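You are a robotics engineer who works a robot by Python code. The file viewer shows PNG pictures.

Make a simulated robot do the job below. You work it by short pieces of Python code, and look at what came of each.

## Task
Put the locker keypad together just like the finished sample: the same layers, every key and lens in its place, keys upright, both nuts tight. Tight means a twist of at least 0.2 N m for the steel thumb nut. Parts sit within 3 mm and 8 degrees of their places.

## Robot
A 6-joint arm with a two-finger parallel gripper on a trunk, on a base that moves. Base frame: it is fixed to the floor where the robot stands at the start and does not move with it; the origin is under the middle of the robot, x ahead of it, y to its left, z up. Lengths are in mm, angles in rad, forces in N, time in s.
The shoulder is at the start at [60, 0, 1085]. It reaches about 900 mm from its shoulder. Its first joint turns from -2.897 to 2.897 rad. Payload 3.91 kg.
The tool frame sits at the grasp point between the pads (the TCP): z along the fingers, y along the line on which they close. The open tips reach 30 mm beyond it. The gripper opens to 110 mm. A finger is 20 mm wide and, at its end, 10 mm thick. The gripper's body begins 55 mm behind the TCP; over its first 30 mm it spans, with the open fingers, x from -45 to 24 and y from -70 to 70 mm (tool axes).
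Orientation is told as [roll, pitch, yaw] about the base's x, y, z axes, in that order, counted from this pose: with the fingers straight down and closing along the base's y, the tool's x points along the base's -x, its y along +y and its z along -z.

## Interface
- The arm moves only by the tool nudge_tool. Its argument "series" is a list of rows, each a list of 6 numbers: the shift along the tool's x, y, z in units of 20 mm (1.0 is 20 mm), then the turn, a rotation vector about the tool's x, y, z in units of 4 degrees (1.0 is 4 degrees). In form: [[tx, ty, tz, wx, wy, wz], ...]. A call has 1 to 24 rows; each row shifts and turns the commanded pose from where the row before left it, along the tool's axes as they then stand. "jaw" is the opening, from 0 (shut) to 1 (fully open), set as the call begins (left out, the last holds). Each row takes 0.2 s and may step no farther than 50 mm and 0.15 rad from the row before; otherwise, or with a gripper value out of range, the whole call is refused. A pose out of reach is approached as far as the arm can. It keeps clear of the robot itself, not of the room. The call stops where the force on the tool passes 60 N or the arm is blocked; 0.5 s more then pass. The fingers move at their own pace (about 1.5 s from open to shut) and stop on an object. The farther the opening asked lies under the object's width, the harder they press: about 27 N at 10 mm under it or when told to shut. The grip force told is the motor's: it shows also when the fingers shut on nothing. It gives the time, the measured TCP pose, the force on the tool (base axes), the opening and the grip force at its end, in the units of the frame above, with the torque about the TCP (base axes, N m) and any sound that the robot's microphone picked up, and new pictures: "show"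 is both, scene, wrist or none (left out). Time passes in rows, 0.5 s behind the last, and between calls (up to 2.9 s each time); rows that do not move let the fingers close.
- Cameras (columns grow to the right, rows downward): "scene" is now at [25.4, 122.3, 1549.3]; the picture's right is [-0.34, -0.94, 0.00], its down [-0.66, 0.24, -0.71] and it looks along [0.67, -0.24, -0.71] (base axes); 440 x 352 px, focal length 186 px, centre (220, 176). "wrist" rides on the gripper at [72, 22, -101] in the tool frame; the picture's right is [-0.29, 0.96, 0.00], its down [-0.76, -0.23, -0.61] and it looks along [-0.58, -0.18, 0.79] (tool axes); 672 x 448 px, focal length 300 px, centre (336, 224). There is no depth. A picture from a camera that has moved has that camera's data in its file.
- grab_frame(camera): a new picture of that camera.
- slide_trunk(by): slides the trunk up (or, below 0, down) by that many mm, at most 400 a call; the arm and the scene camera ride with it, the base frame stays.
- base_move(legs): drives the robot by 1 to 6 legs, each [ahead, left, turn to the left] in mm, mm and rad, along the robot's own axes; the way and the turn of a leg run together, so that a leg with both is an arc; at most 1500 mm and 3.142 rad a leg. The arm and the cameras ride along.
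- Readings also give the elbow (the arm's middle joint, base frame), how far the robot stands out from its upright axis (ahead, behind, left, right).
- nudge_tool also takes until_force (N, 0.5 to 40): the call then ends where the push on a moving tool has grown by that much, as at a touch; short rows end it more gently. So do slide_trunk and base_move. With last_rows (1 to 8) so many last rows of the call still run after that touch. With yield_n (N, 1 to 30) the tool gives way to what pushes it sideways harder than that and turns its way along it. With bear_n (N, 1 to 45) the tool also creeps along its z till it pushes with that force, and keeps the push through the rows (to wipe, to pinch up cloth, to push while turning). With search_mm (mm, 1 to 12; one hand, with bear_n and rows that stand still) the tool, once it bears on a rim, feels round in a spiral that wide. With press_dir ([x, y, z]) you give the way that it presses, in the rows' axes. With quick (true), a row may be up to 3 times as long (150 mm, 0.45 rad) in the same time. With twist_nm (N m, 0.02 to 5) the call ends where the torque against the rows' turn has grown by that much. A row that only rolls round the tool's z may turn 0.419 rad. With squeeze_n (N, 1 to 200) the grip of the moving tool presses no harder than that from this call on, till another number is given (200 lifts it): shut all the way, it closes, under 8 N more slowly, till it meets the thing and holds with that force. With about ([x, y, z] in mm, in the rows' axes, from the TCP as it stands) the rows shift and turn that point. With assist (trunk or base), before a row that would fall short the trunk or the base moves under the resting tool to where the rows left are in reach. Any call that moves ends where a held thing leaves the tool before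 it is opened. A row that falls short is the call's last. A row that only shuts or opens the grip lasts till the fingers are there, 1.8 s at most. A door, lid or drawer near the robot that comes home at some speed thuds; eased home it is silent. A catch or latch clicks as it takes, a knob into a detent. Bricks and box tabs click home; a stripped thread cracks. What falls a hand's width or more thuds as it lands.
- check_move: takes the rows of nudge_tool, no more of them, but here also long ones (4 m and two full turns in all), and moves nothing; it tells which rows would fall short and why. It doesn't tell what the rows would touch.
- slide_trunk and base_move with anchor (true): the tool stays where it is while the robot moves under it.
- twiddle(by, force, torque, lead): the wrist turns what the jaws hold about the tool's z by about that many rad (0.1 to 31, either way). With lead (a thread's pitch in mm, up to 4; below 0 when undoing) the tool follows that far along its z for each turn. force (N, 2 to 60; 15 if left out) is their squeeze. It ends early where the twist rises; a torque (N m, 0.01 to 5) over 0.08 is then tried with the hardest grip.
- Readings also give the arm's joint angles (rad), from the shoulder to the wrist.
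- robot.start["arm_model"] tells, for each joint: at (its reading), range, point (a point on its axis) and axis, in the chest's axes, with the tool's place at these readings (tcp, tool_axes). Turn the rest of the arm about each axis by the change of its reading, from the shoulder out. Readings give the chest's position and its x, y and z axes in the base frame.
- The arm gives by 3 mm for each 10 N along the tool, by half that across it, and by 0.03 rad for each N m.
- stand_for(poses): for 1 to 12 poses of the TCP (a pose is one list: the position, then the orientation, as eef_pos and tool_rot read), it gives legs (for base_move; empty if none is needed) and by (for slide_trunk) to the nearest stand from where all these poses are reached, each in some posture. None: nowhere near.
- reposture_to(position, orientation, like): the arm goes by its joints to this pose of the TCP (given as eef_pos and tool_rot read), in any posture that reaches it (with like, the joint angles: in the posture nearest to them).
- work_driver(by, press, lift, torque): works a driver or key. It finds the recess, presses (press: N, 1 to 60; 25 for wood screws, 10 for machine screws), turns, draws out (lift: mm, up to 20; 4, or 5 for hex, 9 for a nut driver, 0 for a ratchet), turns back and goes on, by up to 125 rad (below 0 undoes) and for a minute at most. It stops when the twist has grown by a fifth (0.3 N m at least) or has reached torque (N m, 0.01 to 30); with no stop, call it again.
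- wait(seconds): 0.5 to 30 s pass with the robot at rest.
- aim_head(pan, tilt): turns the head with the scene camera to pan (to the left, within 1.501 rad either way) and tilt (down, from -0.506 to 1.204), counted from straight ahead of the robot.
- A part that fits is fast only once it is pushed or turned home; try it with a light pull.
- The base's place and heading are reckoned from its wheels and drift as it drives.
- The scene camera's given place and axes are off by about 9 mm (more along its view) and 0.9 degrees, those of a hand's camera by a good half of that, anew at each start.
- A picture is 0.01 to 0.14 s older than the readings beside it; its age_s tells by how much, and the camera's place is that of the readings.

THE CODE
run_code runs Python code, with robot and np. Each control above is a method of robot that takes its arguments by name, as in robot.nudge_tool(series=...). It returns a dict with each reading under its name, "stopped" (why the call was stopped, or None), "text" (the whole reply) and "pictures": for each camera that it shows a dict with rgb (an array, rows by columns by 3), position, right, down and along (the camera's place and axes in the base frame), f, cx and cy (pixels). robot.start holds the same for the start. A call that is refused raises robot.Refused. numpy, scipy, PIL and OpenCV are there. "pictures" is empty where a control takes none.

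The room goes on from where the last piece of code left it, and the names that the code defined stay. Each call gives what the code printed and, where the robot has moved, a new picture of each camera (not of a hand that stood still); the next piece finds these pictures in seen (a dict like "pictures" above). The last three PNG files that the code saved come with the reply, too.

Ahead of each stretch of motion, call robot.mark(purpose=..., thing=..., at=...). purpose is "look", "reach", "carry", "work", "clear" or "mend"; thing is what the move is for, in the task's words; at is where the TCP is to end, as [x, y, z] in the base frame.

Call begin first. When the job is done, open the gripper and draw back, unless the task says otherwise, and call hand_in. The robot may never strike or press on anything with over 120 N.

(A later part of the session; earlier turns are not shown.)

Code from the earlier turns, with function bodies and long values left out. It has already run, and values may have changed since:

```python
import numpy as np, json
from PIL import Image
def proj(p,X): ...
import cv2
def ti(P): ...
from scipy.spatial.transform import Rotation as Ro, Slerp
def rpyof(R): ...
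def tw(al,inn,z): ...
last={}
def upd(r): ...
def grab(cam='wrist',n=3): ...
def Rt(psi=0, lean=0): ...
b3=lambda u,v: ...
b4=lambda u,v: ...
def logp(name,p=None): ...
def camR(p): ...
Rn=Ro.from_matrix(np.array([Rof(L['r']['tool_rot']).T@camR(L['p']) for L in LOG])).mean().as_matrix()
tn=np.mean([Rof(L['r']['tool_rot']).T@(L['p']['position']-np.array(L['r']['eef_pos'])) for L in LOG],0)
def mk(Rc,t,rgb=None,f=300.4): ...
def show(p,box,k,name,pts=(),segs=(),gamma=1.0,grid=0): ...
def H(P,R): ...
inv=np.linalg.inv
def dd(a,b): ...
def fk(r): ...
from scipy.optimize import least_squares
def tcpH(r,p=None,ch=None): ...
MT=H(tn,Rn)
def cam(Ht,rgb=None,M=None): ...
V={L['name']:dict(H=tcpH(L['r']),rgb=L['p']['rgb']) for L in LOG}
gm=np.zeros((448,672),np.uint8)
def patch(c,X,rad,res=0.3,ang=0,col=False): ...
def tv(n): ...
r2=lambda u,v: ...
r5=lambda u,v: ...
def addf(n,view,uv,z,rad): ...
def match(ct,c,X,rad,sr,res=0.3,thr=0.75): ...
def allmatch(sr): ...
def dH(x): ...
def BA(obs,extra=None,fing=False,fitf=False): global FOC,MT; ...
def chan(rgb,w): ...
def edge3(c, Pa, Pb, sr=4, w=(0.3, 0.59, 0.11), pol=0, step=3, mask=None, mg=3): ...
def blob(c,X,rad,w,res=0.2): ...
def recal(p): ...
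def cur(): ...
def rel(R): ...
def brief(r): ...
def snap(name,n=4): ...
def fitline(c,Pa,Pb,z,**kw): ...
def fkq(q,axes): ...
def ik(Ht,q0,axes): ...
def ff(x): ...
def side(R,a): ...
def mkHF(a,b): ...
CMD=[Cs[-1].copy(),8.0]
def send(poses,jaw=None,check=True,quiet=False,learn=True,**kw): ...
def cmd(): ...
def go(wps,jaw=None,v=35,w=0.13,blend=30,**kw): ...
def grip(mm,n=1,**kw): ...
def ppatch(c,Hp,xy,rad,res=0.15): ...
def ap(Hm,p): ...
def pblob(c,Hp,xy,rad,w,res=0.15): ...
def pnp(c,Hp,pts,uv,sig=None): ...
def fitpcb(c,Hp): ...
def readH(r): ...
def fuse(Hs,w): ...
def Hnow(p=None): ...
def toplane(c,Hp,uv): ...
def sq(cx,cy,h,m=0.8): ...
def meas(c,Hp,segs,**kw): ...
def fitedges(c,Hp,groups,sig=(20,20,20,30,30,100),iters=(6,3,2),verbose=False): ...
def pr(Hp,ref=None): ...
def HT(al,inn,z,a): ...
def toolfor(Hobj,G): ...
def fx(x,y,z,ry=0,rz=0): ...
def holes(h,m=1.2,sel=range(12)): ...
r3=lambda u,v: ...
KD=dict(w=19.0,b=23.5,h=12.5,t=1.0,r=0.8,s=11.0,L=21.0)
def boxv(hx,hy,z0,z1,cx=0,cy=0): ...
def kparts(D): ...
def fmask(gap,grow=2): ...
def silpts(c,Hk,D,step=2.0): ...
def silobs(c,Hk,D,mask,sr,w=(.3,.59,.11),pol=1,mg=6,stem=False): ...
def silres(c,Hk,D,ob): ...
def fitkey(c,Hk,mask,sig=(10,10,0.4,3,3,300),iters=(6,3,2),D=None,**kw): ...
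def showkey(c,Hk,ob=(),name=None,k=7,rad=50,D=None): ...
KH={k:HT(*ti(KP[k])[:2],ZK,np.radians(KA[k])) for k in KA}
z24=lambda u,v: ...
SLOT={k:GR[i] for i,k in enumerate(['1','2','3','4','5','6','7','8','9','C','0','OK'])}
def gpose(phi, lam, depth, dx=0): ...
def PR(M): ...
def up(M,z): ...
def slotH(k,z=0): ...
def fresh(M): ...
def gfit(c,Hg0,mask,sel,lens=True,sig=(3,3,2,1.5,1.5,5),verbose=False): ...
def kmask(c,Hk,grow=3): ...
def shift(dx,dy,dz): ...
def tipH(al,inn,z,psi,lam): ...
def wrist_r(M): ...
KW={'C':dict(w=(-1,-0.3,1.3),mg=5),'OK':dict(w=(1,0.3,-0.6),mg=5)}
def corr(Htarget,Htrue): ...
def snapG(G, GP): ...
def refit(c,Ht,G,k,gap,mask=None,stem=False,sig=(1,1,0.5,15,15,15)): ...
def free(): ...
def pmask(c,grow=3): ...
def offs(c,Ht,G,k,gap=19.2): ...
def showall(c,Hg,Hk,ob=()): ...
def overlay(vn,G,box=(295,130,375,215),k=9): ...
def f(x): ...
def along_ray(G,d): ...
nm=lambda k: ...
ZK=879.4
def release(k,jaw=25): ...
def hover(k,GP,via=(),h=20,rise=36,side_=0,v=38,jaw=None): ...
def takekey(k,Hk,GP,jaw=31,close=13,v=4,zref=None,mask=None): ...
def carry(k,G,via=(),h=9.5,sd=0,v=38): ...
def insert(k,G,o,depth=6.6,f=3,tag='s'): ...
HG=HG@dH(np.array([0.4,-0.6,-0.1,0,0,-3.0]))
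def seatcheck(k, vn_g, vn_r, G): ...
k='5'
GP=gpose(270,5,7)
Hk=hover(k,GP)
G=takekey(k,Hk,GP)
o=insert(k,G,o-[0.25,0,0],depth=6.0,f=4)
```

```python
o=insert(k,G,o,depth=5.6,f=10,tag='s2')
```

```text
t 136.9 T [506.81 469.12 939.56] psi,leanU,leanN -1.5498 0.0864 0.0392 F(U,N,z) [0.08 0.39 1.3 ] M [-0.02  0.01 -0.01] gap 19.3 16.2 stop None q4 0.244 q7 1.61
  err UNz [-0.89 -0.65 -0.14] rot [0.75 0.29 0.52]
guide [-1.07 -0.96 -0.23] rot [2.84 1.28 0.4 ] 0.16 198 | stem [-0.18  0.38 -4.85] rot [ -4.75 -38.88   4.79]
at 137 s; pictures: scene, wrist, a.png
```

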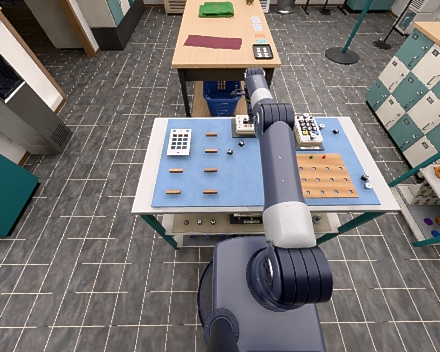

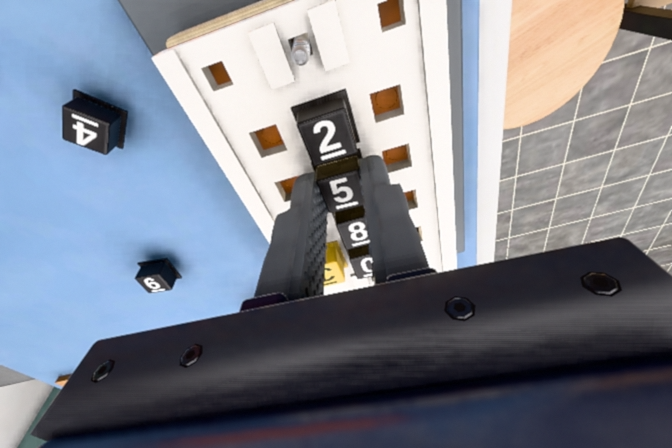

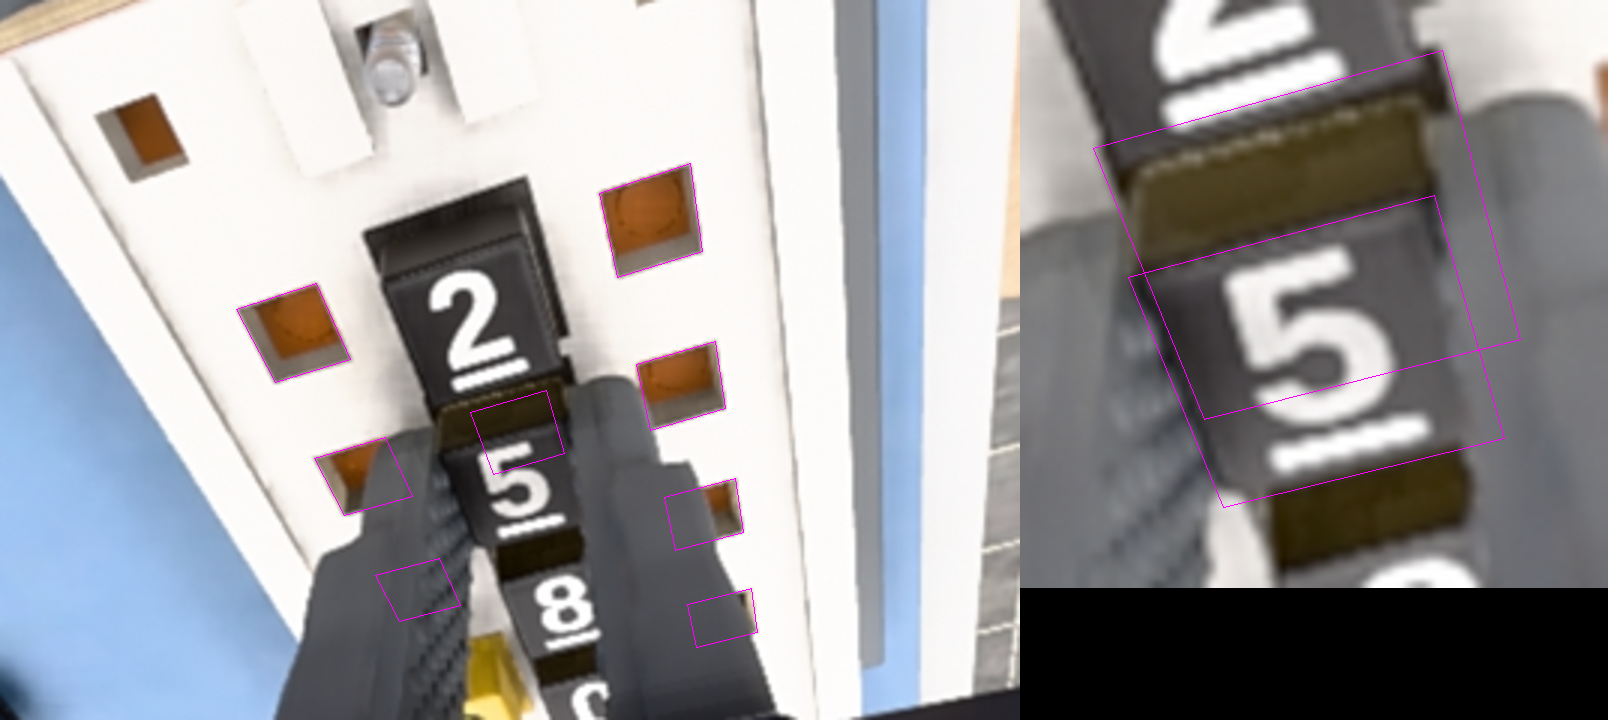

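```python
release('5');seatcheck('5','k5g','k5r',G)
P,R=cmd()
robot.mark(purpose="reach",thing="key 9",at=[*tw(943,443,900)])
r=go([(P+[0,0,30],R),(tw(500,440,1010),Rt(np.radians(-62),np.radians(12)))],blend=15)
def gfit2(c,Hg0,gap,sig=(5,5,2,1.5,1.5,15),iters=(7,4,2,1.5)):
    m=fmask(gap,3)|pmask(c,6)
    segs=holes(6.24,1.5,free())+sq(-34,71.1,4.05,1.2)+sq(34,71.1,4.05,1.2)
    return fitedges(c,Hg0,[(segs,dict(step=2,pol=1,mask=m,mg=8))],sig=sig,iters=iters)
c=snap('B0');Hb0,e,n=gfit2(c,HG,25);print(pr(Hb0,HG),e,n)
r=upd(robot.base_move(legs=[[0,-95,0]]));print(r['text'])
pB=grab()
```

```text
key 5 print lies [-0.3   0.15] from its seat, match 0.99 188
t 139.3 T [ 498.43  439.66 1008.42] psi,leanU,leanN -1.0858 0.1861 0.0993 F(U,N,z) [-0.78  0.16 -0.4 ] M [0.02 0.01 0.01] gap 24.8 0.1 stop None q4 0.588 q7 1.23
  err UNz [-1.57 -0.34 -1.58] rot [ 2.41 -2.27 -3.48]
[-0.52 -1.27  0.03] rot [2.   0.15 0.85] 0.09871249979260556 197
time: 140.7
eef_pos: [995.7, 89.5, 1008.3]
tool_rot: [0.0, -0.212, 0.676]
wrist_force: [0.0, 0.2, -0.6]
ft_torque: [-0.02, 0.01, -0.01]
finger_gap: 24.8
finger_force: 0.0
joint angles: [-0.084, 1.164, 0.0, 0.588, -0.202, 1.311, 1.227]
elbow: [1055.4, -252.9, 1302.0]
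trunk travel left (down, up): [-569.0, 21.0]
robot x, y, heading: [1163.1, -623.9, 1.776]
stands out: [782.0, 296.0, 296.0, 296.0]
chest position: [1161.1, -616.8, 1128.7]
chest axes: [[-0.2068, 0.9784, -0.0014], [-0.9784, -0.2068, -0.0005], [-0.0008, 0.0012, 1.0]]
head pan, tilt: [-0.002, 1.002]
at 141 s; pictures: scene, wrist
```

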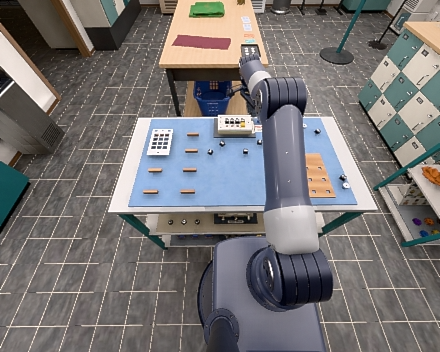

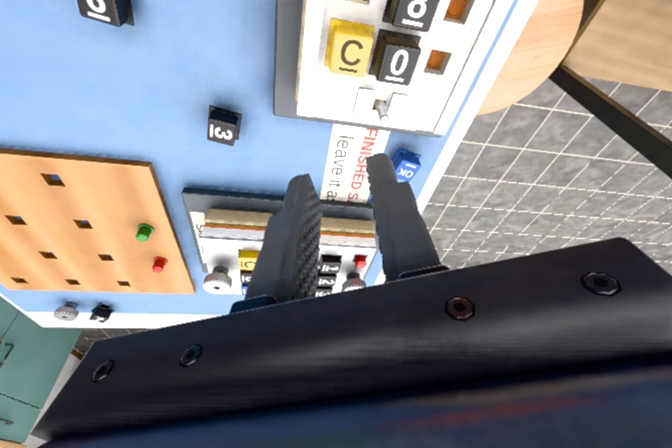

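```python
WC=np.eye(4);CHrep=[np.array(last['chest position'])]
def Hraw(p=None):
    cp=np.array(last['chest position'])
    if not np.allclose(cp,CHrep[-1]): CHrep.append(cp)
    ch=np.mean(CHrep,0);ch[2]=0.5*cp[2]+0.5*(1128.7-(last['trunk travel left (down, up)'][1]-20))
    if p is None: p=robot.grab_frame(camera='wrist')['pictures']['wrist']
    return fuse([tcpH(last,ch=ch),readH(last),H(p['position'],camR(p))@inv(H(tn,Rn))],[1,1,1.2])
def Hnow(p=None): return WC@Hraw(p)
def chest(): return WC@H(np.mean(CHrep,0),Ro.from_matrix(np.array(last['chest axes']).T).as_matrix())
def wrist_r(M): return np.linalg.norm(M[:3,3]-205*M[:3,2]-ap(chest(),[59.8,-0.2,0.2]))
def matchm(ct,mt,c,mc,X,rad,sr,res=0.3,thr=0.8):
    global gm
    g0=gm
    try:
        gm=mt;t,m0=patch(ct,X,rad,res)
        if m0.any(): return None
        gm=mc;return match(ct,c,X,rad,sr,res,thr)
    finally: gm=g0
def register(feats,rgb,gap,Hguess,sr=10):
    # feats: (view name, point, radius); gives the tool pose that explains the picture
    Ht=Hguess.copy();mc=fmask(gap,2)
    for s_ in(sr,3):
        c=cam(Ht,rgb);ob=[]
        for vn,X,rad in feats:
            m=matchm(tv(vn),fmask(V[vn]['r']['finger_gap'] if 'r' in V[vn] else 110,2),c,mc,X,rad,s_)
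            if m: ob.append((X,m[0]))
        Xs=np.array([o[0] for o in ob]);uv=np.array([o[1] for o in ob]);P0=Hguess[:3,3]
        T=lambda x:H(P0+x[:3],Ro.from_rotvec(x[3:]/1000).as_matrix()@Hguess[:3,:3])
        f=lambda x:np.r_[((proj(cam(T(x)),Xs)-uv)/0.3).ravel(),x/np.array([10,10,0.4,0.7,0.7,15])]
        so=least_squares(f,np.zeros(6),loss='soft_l1');Ht=T(so.x)
    print('register',len(ob),so.x,'res',np.abs(so.fun[:-6]*0.3).max().round(2));return Ht
Hg_=Hraw(pB)
ft=[('B0',ap(slotH(k_,0.4),[0,0,0]),8) for k_ in('C','0','8')]+[('B0',KH['3'][:3,3],8),('B0',KH['6'][:3,3],8),('B0',KH['OK'][:3,3],8),('B0',tw(650,485,858.7),10),('B0',tw(680,488,858.7),10),('B0',tw(786.7,217.5,865.5),9),('B0',tw(765.6,390.2,917.3),7),('B0',tw(792.3,360.9,928.7),8)]
Ht=register(ft,pB['rgb'],24.8,Hg_)
Dm=Ht@inv(V['B0']['H']);a_=Ro.from_matrix(Dm[:3,:3]).as_rotvec()[2]
def flat(Dm,at):
    a_=Ro.from_matrix(Dm[:3,:3]).as_rotvec()[2];Rz=Ro.from_rotvec([0,0,a_]).as_matrix();t=ap(Dm,at)-Rz@at;t[2]=0;return H(t,Rz)
WC=flat(Ht@inv(Hg_),Hg_[:3,3]);CMD[0]=fresh(flat(Dm,V['B0']['H'][:3,3])@CMD[0]);CMD[1]=4
print('chest',ti(chest()[:3,3]),'tool',ti(Hnow()[:3,3]),'cmd',ti(CMD[0][:3,3]))
k='9';GP=gpose(0,22,6,1.5);print(pr(KH['9']),wrist_r(KH['9']@GP),wrist_r(slotH('9')@GP),ti((KH['9']@GP@MT)[:3,3]))
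```

```text
register 2 [-0.16 -1.13 -0.3   0.21  0.29  0.31] res 0.39
chest [ 618.04 -283.68 1128.7 ] tool [ 592.66  441.01 1008.64] cmd [ 593.45  441.18 1009.21]
[951.62 448.45 879.6 ] rot [  0.01  -0.01 497.09] 682.8344789237005 641.808877642612 [849.13 412.5  962.83]
at 141 s; pictures: none, as the robot has not moved
```

```python
Hk=hover(k,GP,rise=0.01,h=22)
```

```text
wrist r 682.8 [-1.07  0.33  0.18]
t 143.6 T [944.06 443.29 920.78] psi,leanU,leanN -1.0732 0.3288 0.1812 F(U,N,z) [0.29 0.45 0.9 ] M [-0.01  0.01  0.02] gap 24.8 0.1 stop None q4 0.311 q7 0.77
  err UNz [ 1.   -0.51 -2.44] rot [2.22 0.25 1.34]
[953.03 446.37 879.37] rot [ -0.09   0.15 440.83] 0.11 53 shift [ 0.25 -2.51]
 free z [953.42 446.51 878.94] rot [ -0.06   0.21 441.22] 0.06
at 144 s; pictures: scene, wrist, a.png
```

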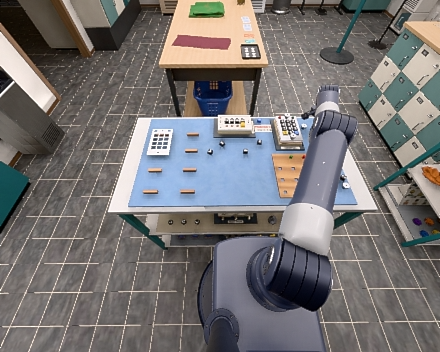

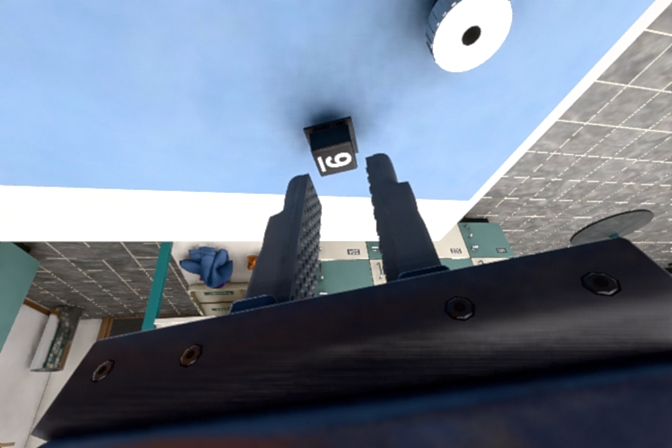

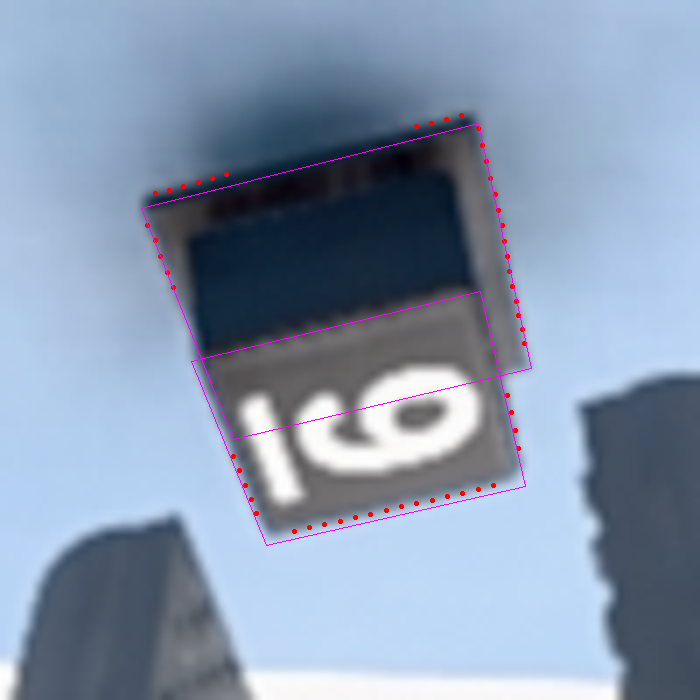

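```python
G=takekey(k,Hk,GP)
o=carry(k,G,via=[(tw(800,455,1000),Rt(np.radians(-38),np.radians(22)))])
```

```text
open: size z 878.86 [953.   446.46 879.43] rot [  0.04   0.21 437.88] 0.16 59 in tool [-1.48  1.03 25.84] want [-0.86  0.   23.87]
gap 19.4 16.5
held 0.34 33 in tool [-1.3  -0.41 25.78] rot [-0.26 -0.05  1.36]
to [535.2  488.52 948.55] [ 0.02 -0.01  0.37] wrist r 641.9
t 149.4 T [534.23 488.7  948.13] psi,leanU,leanN 0.0116 -0.0097 0.3738 F(U,N,z) [-0.18 -0.37 -0.6 ] M [ 0.02 -0.01 -0.02] gap 19.3 16.5 stop None q4 0.663 q7 0.14
  err UNz [-0.97  0.19 -0.41] rot [-0.75  4.67 -3.25]
guide [-0.47 -0.94  0.31] rot [ 0.47  4.63 -1.39] 0.21 201 | stem [0.64 2.12 2.45] rot [ 4.22 -3.96 -1.85]
at 149 s; pictures: scene, wrist, b.png, a.png
```

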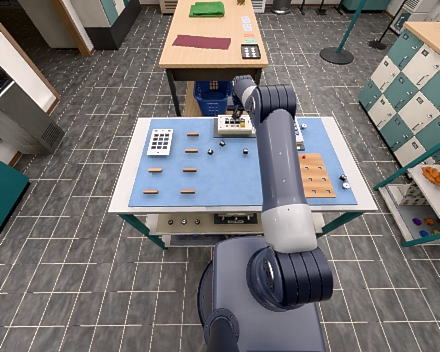

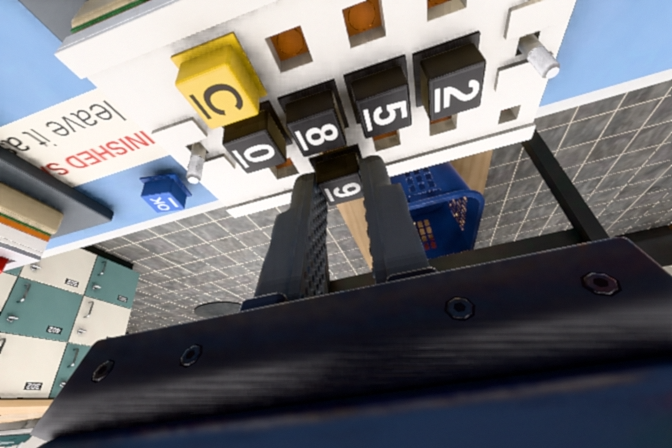

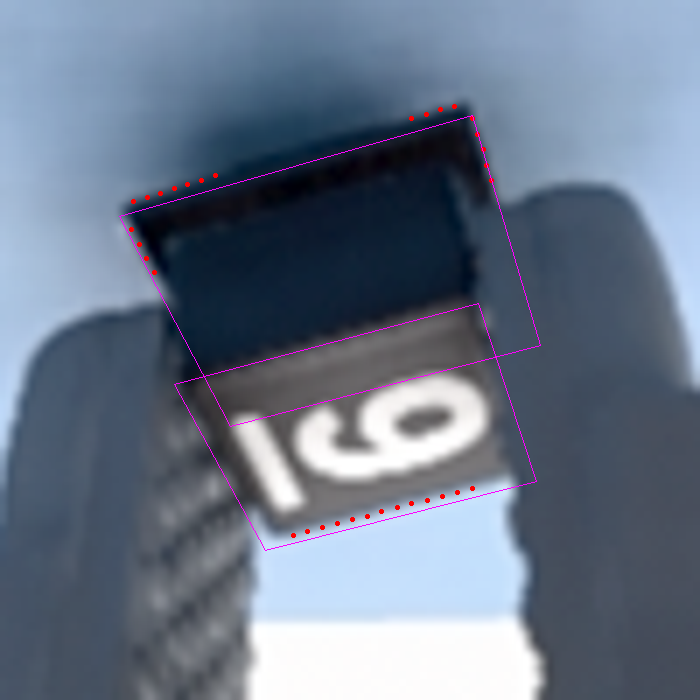

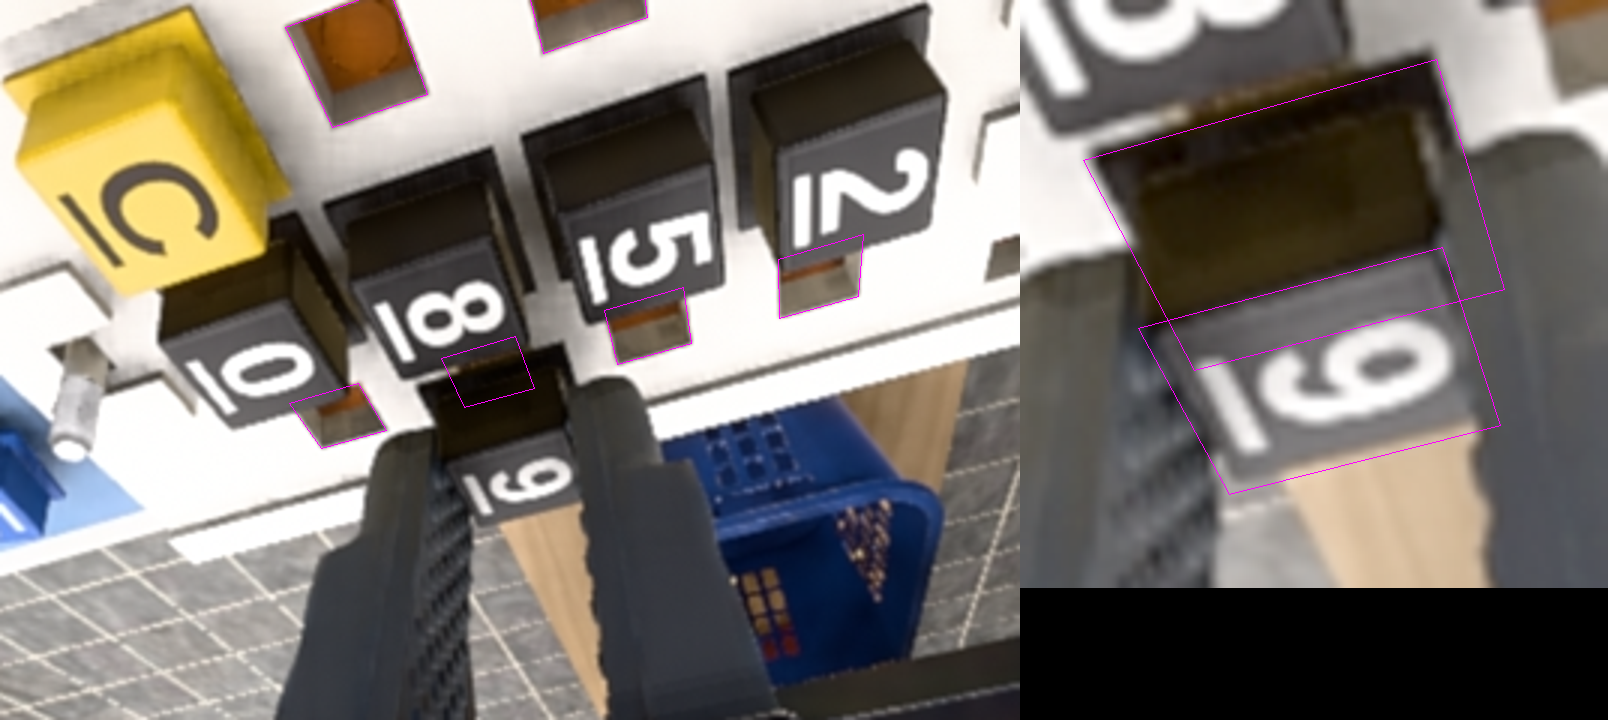

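```python
for vn,gap in(('k9a',31.2),('k9g',19.4)):
    c_=tv(vn);Ht=V[vn]['H']
    for sig in((1,2,0.02,2,2,30),(2,2,0.02,60,60,30),(3,3,3,2,2,30)):
        Hk2,e,ob=fitkey(c_,Ht@G,fmask(gap,1),sig=sig,iters=(5,2,2));D_=inv(G)@inv(Ht)@Hk2
        print(vn,round(e,2),len(ob),'top',D_[:3,3],'stem',ap(D_,[0,0,-21])+[0,0,21],'rot',Ro.from_matrix(D_[:3,:3]).as_rotvec()*1000)
a=overlay('k9a',G);b=overlay('k9g',G);cc=Image.new('RGB',(1440,765));cc.paste(a,(0,0));cc.paste(b,(720,0));cc.save('a.png')
```

```text
k9a 0.14 60 top [ 0.25  1.45 -0.01] stem [ 0.23  1.45 -0.01] rot [-0.36  0.94 -8.05]
k9a 0.07 58 top [ 0.38  1.49 -0.  ] stem [-0.05  1.42  0.  ] rot [ -3.33  20.44 -10.48]
k9a 0.06 59 top [ 0.84  1.37 -0.53] stem [ 0.84  1.38 -0.53] rot [ 0.74 -0.08 -5.74]
k9g 0.32 33 top [ 0.03  0.08 -0.01] stem [-0.01  0.08 -0.01] rot [ 0.26  1.79 10.74]
k9g 0.11 33 top [ 0.25 -0.12 -0.  ] stem [-0.54  0.78  0.03] rot [43.84 36.47 55.7 ]
k9g 0.08 32 top [ 1.44 -0.06 -1.28] stem [ 1.45 -0.06 -1.28] rot [ 0.07 -0.42 11.42]
at 149 s; pictures: a.png
```

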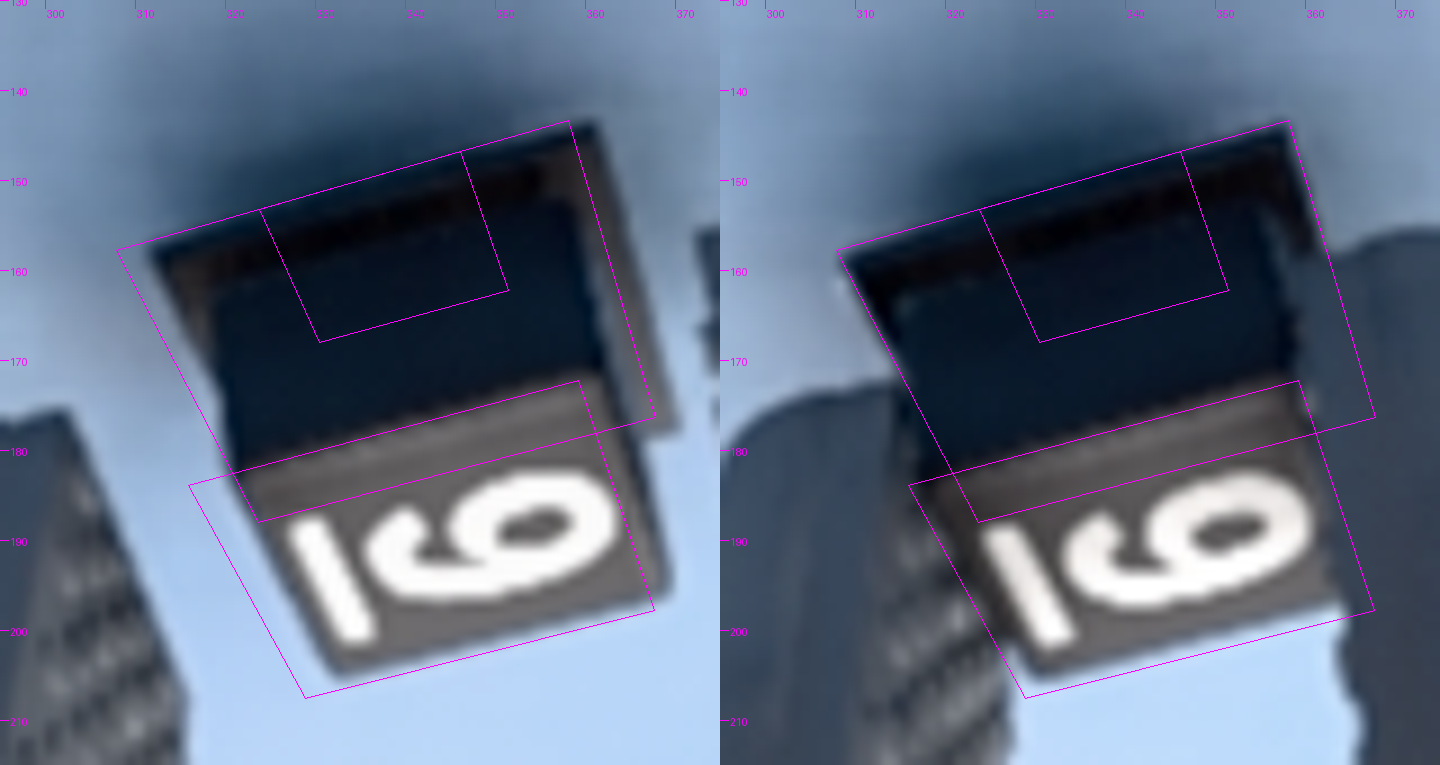

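```python
o=insert(k,G,o+[0.15,0,0],depth=6.2,f=3.5)
```

```text
t 150.9 T [535.95 487.85 940.66] psi,leanU,leanN 0.0124 -0.0076 0.3762 F(U,N,z) [ 0.9  -0.08  2.7 ] M [ 0.05 -0.04  0.  ] gap 19.3 16.2 stop None q4 0.674 q7 0.14
  err UNz [-1.24  0.07  0.82] rot [ 1.92  1.83 -2.89]
guide [-0.43 -0.69  0.66] rot [-1.47  3.77 -1.  ] 0.25 213 | stem [-0.13  0.06 -5.4 ] rot [ 3.94 -5.63 -2.36]
at 151 s; pictures: scene, wrist, a.png
```

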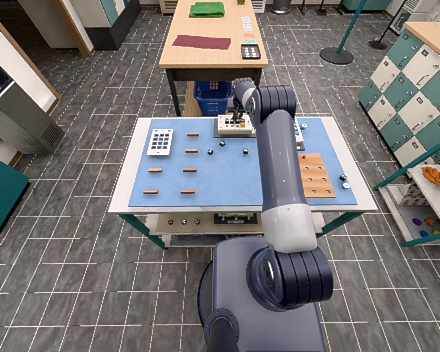

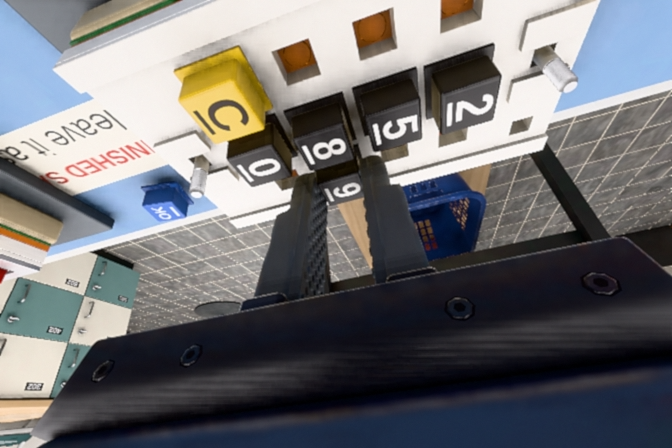

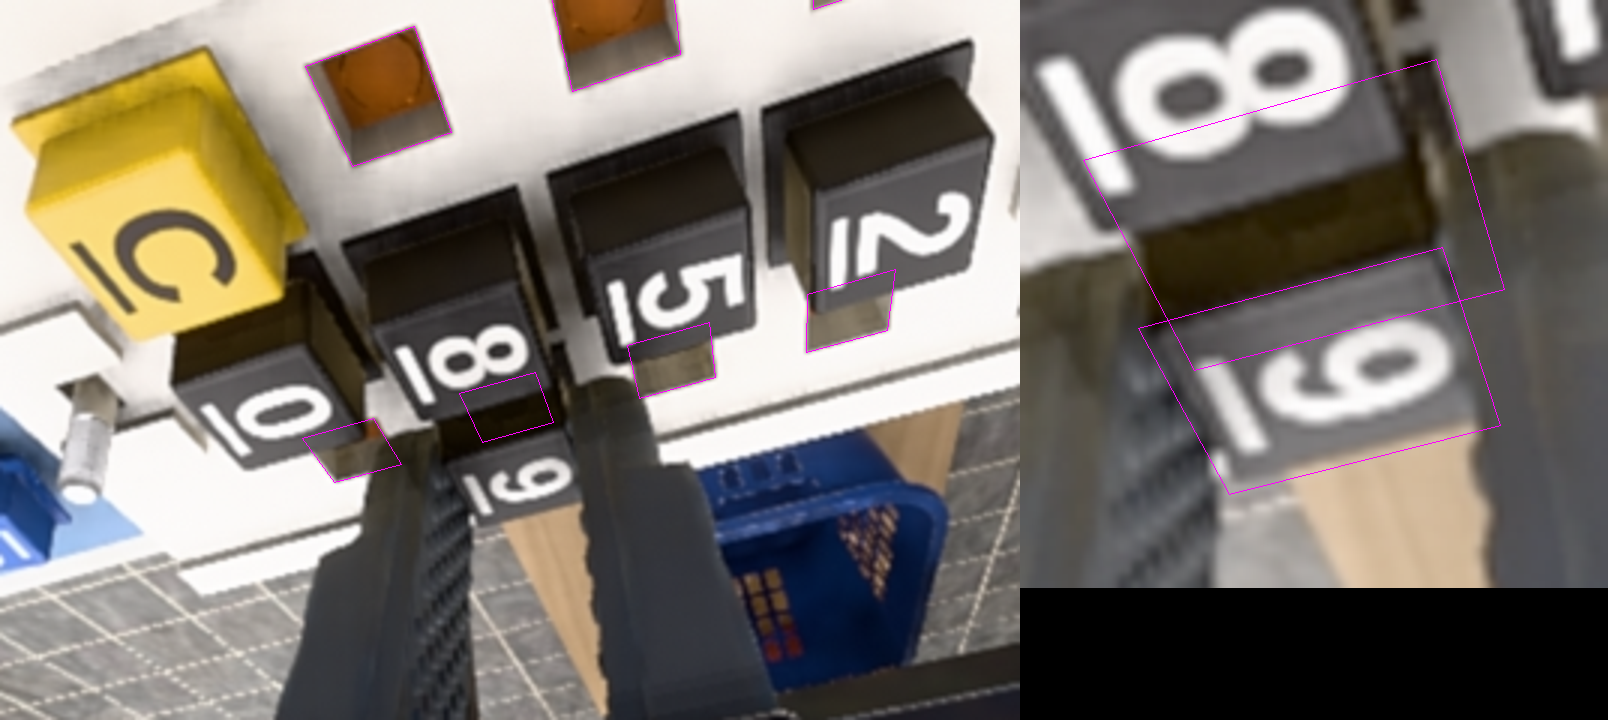

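```python
release('9');seatcheck('9','k9g','k9r',G)
k='3';GP=gpose(0,14,7);Hk=hover(k,GP)
G=takekey(k,Hk,GP)
o=carry(k,G)
```

```text
key 9 print lies [ 0.3  -0.15] from its seat, match 0.98 212
wrist r 600.8 [-1.72  0.24 -0.04]
t 155.2 T [639.46 368.27 920.9 ] psi,leanU,leanN -1.7264 0.2432 -0.0390 F(U,N,z) [ 0.63  0.59 -0.4 ] M [-0.02  0.02 -0.03] gap 25.2 0.0 stop None q4 0.916 q7 1.89
  err UNz [-0.01  0.29 -0.61] rot [-1.53 -4.32 -3.54]
[646.61 366.64 879.37] rot [  -0.06    0.09 -153.43] 0.1 61 shift [ 0.01 -0.24]
 free z [646.96 366.53 878.88] rot [  -0.04    0.14 -153.59] 0.05
open: size z 879.34 [646.89 366.45 879.67] rot [   0.03    0.18 -154.57] 0.11 78 in tool [-1.   -0.05 23.17] want [-1.69  0.   23.21]
gap 19.4 16.1
held 0.21 45 in tool [-1.13 -0.44 23.21] rot [-0.58 -3.66  3.  ]
to [481.11 491.76 947.41] [ 0.02 -0.    0.24] wrist r 680.8
t 161.7 T [480.35 490.46 946.55] psi,leanU,leanN 0.0125 -0.0015 0.2363 F(U,N,z) [-0.53 -1.12 -0.6 ] M [ 0.01  0.01 -0.01] gap 19.4 16.6 stop None q4 0.328 q7 0.20
  err UNz [-0.76 -1.3  -0.86] rot [-2.09 -1.99 -3.01]
guide [-0.34 -1.83 -0.15] rot [-0.57  3.36 -1.85] 0.19 224 | stem [-1.13  2.55  2.44] rot [-1.38 -1.23 -1.16]
at 162 s; pictures: scene, wrist, b.png, a.png
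```

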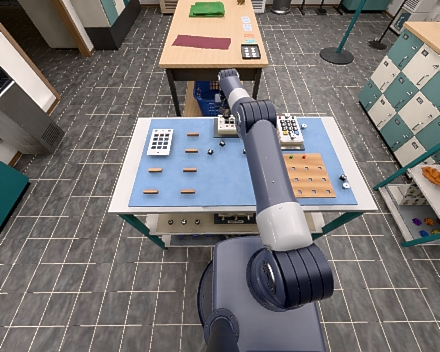

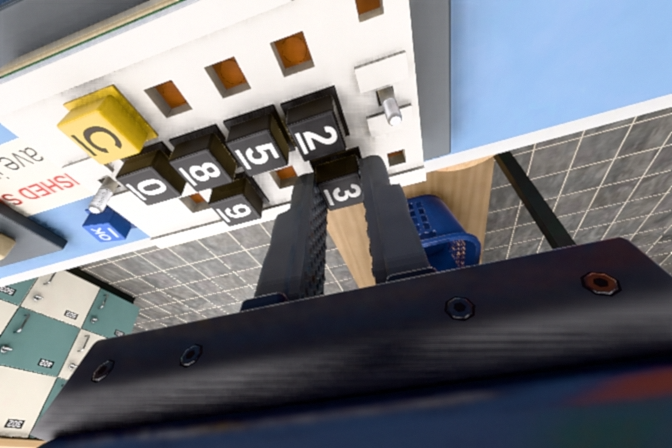

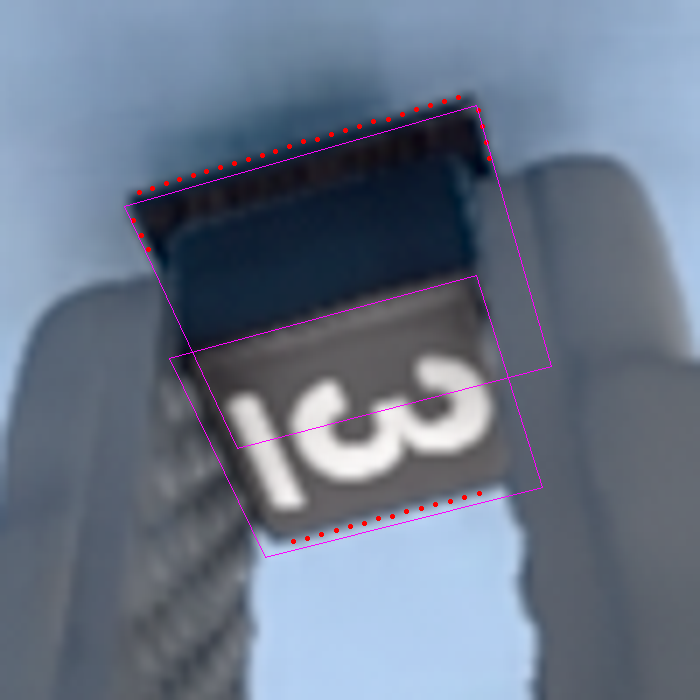

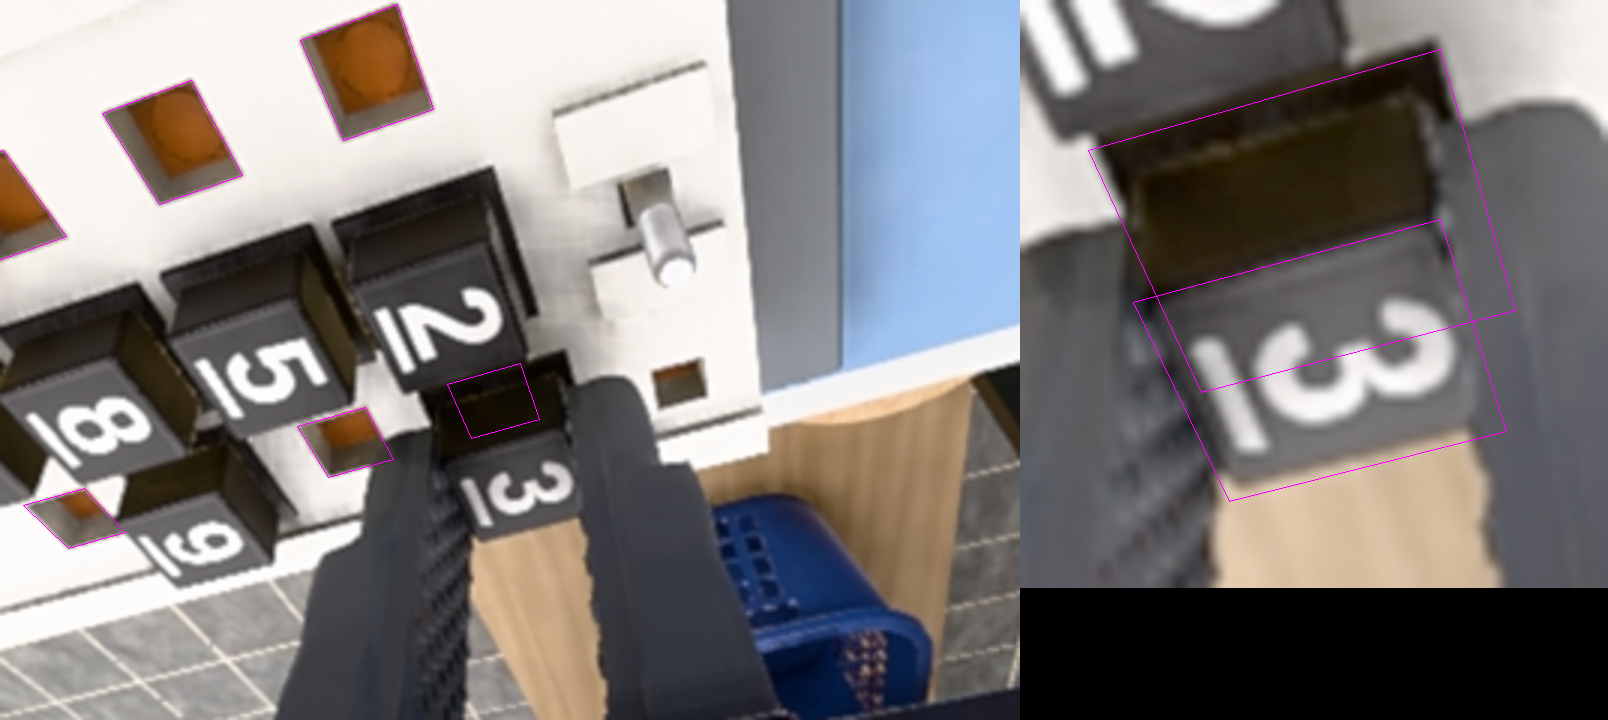

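```python
o=insert(k,G,o,depth=5.9,f=5)
```

```text
t 163.2 T [484.19 492.96 945.06] psi,leanU,leanN 0.0110 -0.0028 0.2378 F(U,N,z) [-0.23 -0.67  0.1 ] M [ 0.03  0.03 -0.01] gap 19.4 16.2 stop stopped in row 5: the force on the tool changed by as much as was asked; the commanded pose now lies on the row's line, as far along as the tool got q4 0.312 q7 0.20
  | stopped in row 5: the force on the tool changed by as much as was asked; the commanded pose now lies on the row's line, as far along as the tool got
guide [ 0.31 -1.92 -0.52] rot [ 0.55  2.34 -3.27] 0.18 217 | stem [ 0.67 -1.14  1.27] rot [-0.89 -1.76 -0.88]
at 163 s; pictures: scene, wrist, a.png
```

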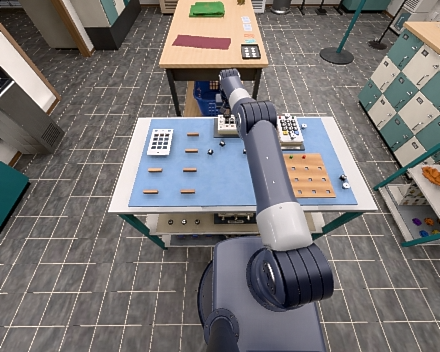

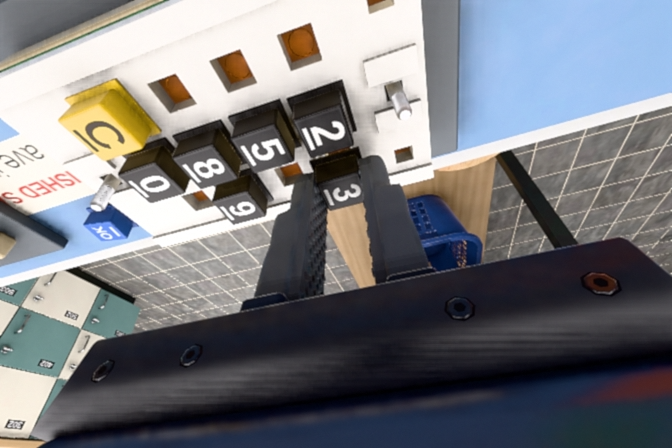

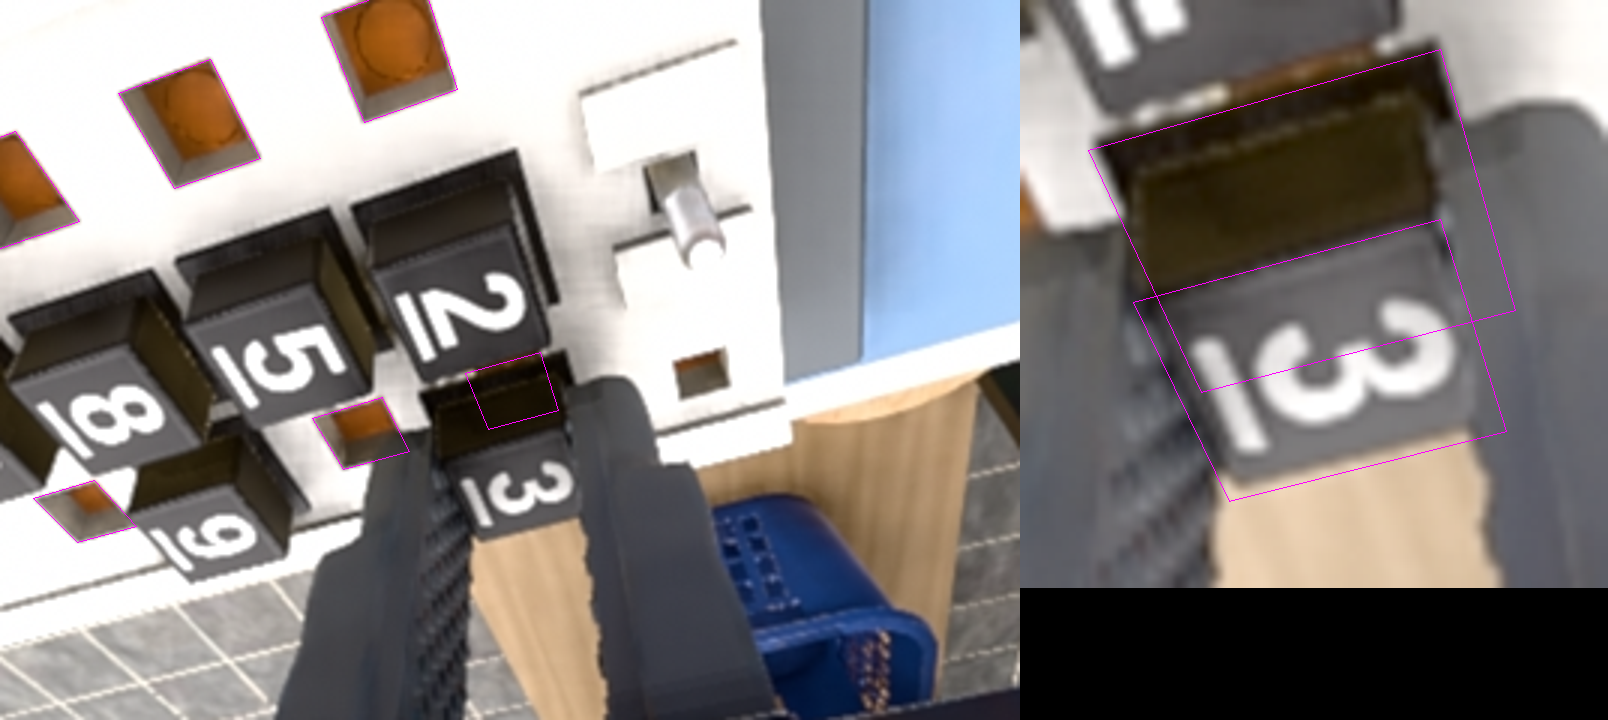

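```python
r=send([shift(-0.5,0.9,0.2),shift(-0.5,0.9,0.2)],learn=False)
c=snap('k3q');o,Hg=offs(c,V['k3q']['H'],G,k)
if np.abs(o[:2]).max()<0.6: o=insert(k,G,o*[0.7,0.7,1],depth=5.7,f=6,tag='s2')
```

```text
t 163.6 T [483.46 492.42 945.32] psi,leanU,leanN 0.0115 -0.0014 0.2377 F(U,N,z) [ 0.16 -0.24  0.5 ] M [-0.   -0.01 -0.01] gap 19.4 16.1 stop None q4 0.312 q7 0.20
  err UNz [ 0.15 -0.02  0.06] rot [-0.14 -1.5   0.13]
guide [-0.22 -1.77 -0.33] rot [ 0.22  1.63 -2.61] 0.21 217 | stem [ 0.7  -0.62  1.33] rot [-2.05 -0.9  -1.41]
at 164 s; pictures: scene, wrist
```

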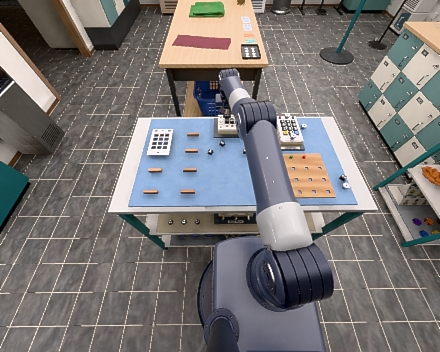

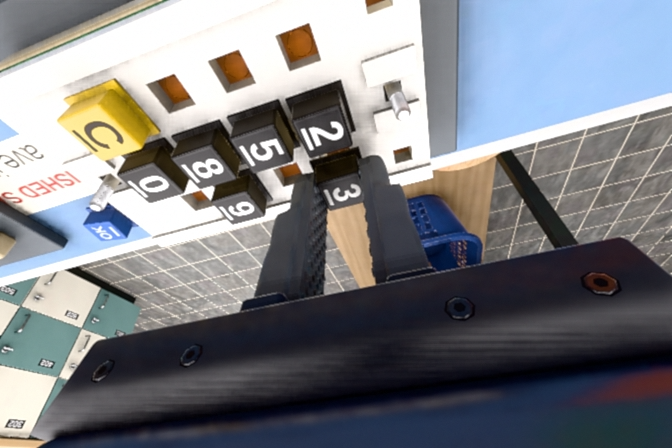

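```python
o=insert(k,G,o*[0.7,1.0,1],depth=5.7,f=6,tag='s2')
```

```text
t 165.2 T [481.71 492.23 938.41] psi,leanU,leanN 0.0112 -0.0022 0.2374 F(U,N,z) [-0.67  0.23  0.9 ] M [ 0.04  0.04 -0.02] gap 19.4 15.9 stop None q4 0.323 q7 0.20
  err UNz [-0.98  0.29  0.18] rot [-0.38 -0.64  0.07]
guide [ 0.4  -0.96 -0.68] rot [-0.05  3.18 -3.35] 0.24 221 | stem [-0.11  0.37 -5.19] rot [-0.92 -2.22 -0.74]
at 165 s; pictures: scene, wrist, a.png
```

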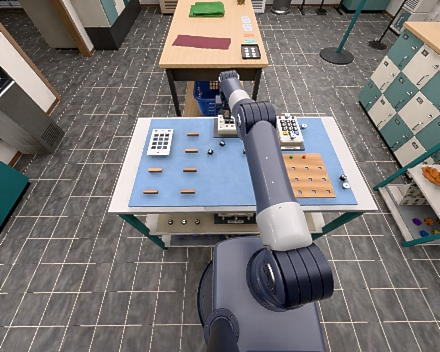

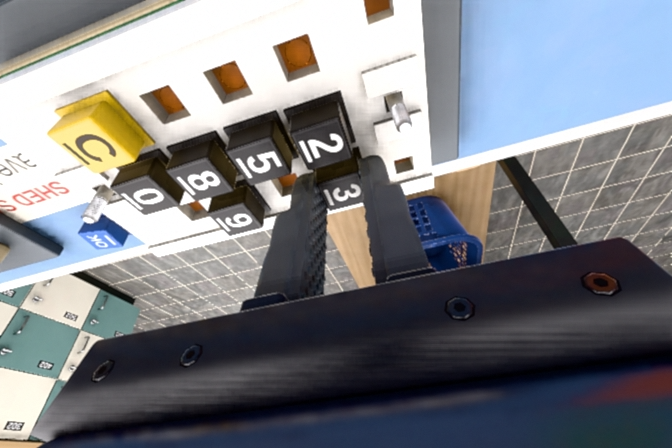

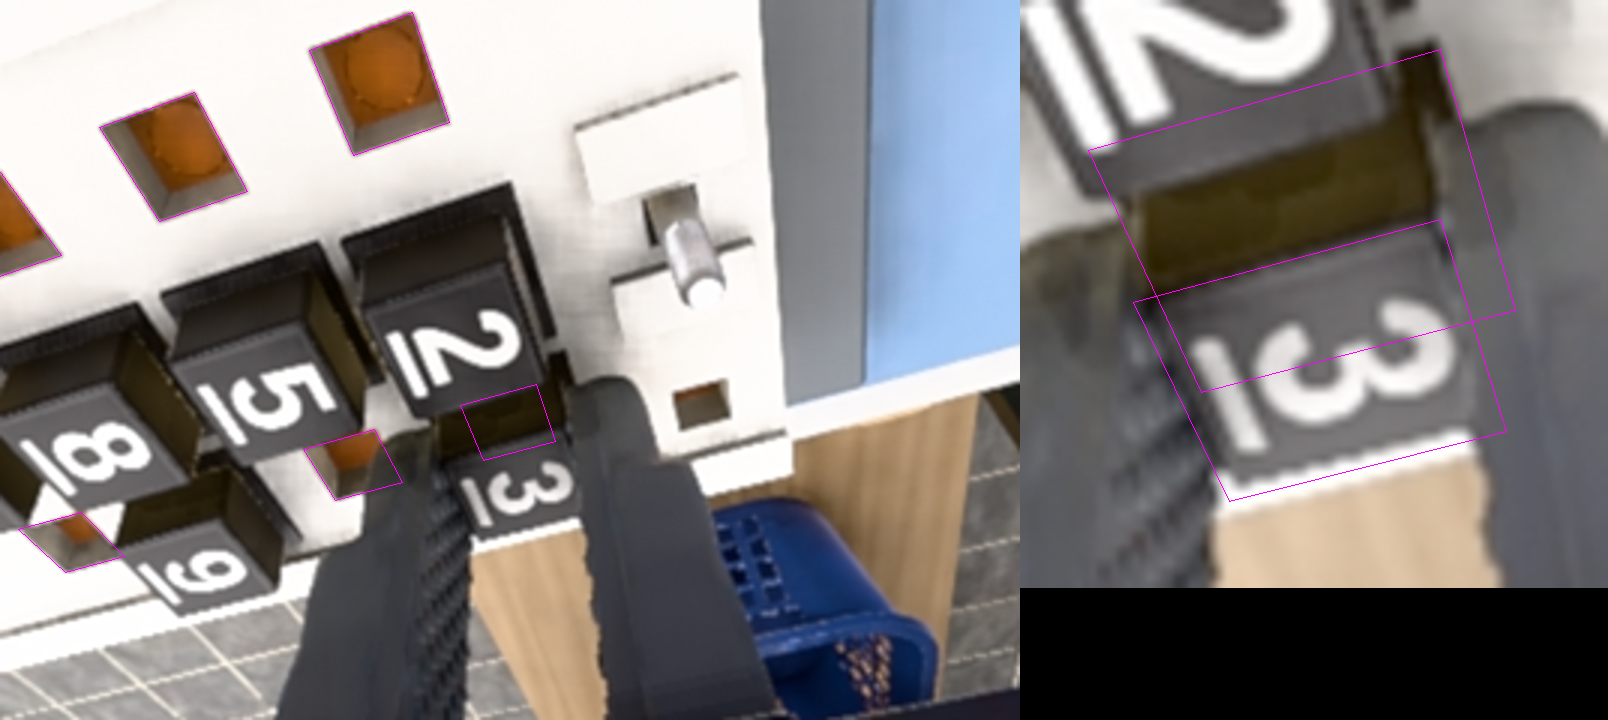

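```python
release('3');seatcheck('3','k3g','k3r',G)
HG=HG@dH(np.array([0,-1.2,-0.1,0,0,-2.0]))
k='OK';GP=gpose(180,17,5.5);KH[k][2,3]=ZK
Hk,e,ob=fitkey(tv('k0p'),KH[k],fmask(19,1),sig=(10,10,0.05,1,1,200),iters=(7,4,2),**KW[k]);print(pr(Hk),e,len(ob));KH[k]=Hk
Hk=hover(k,GP)
```

```text
key 3 print lies [0.45 0.15] from its seat, match 0.99 220
[658.99 522.69 879.4 ] rot [   -0.03    -0.02 -1777.98] 0.14990171806498712 30
wrist r 680.4 [-0.21  0.06  0.29]
t 167.7 T [657.74 515.09 922.55] psi,leanU,leanN -0.1972 0.0580 0.2883 F(U,N,z) [-0.43 -0.12 -1.1 ] M [-0.    0.04  0.03] gap 25.1 0.0 stop None q4 0.328 q7 0.17
  err UNz [ 0.55  0.99 -0.04] rot [ 1.64 -0.79  9.83]
[660.06 522.04 879.33] rot [    0.17    -0.14 -1764.22] 0.17 63 shift [0.41 1.17]
 free z [660.29 522.69 878.42] rot [    0.19    -0.17 -1763.14] 0.09
at 168 s; pictures: scene, wrist, a.png
```

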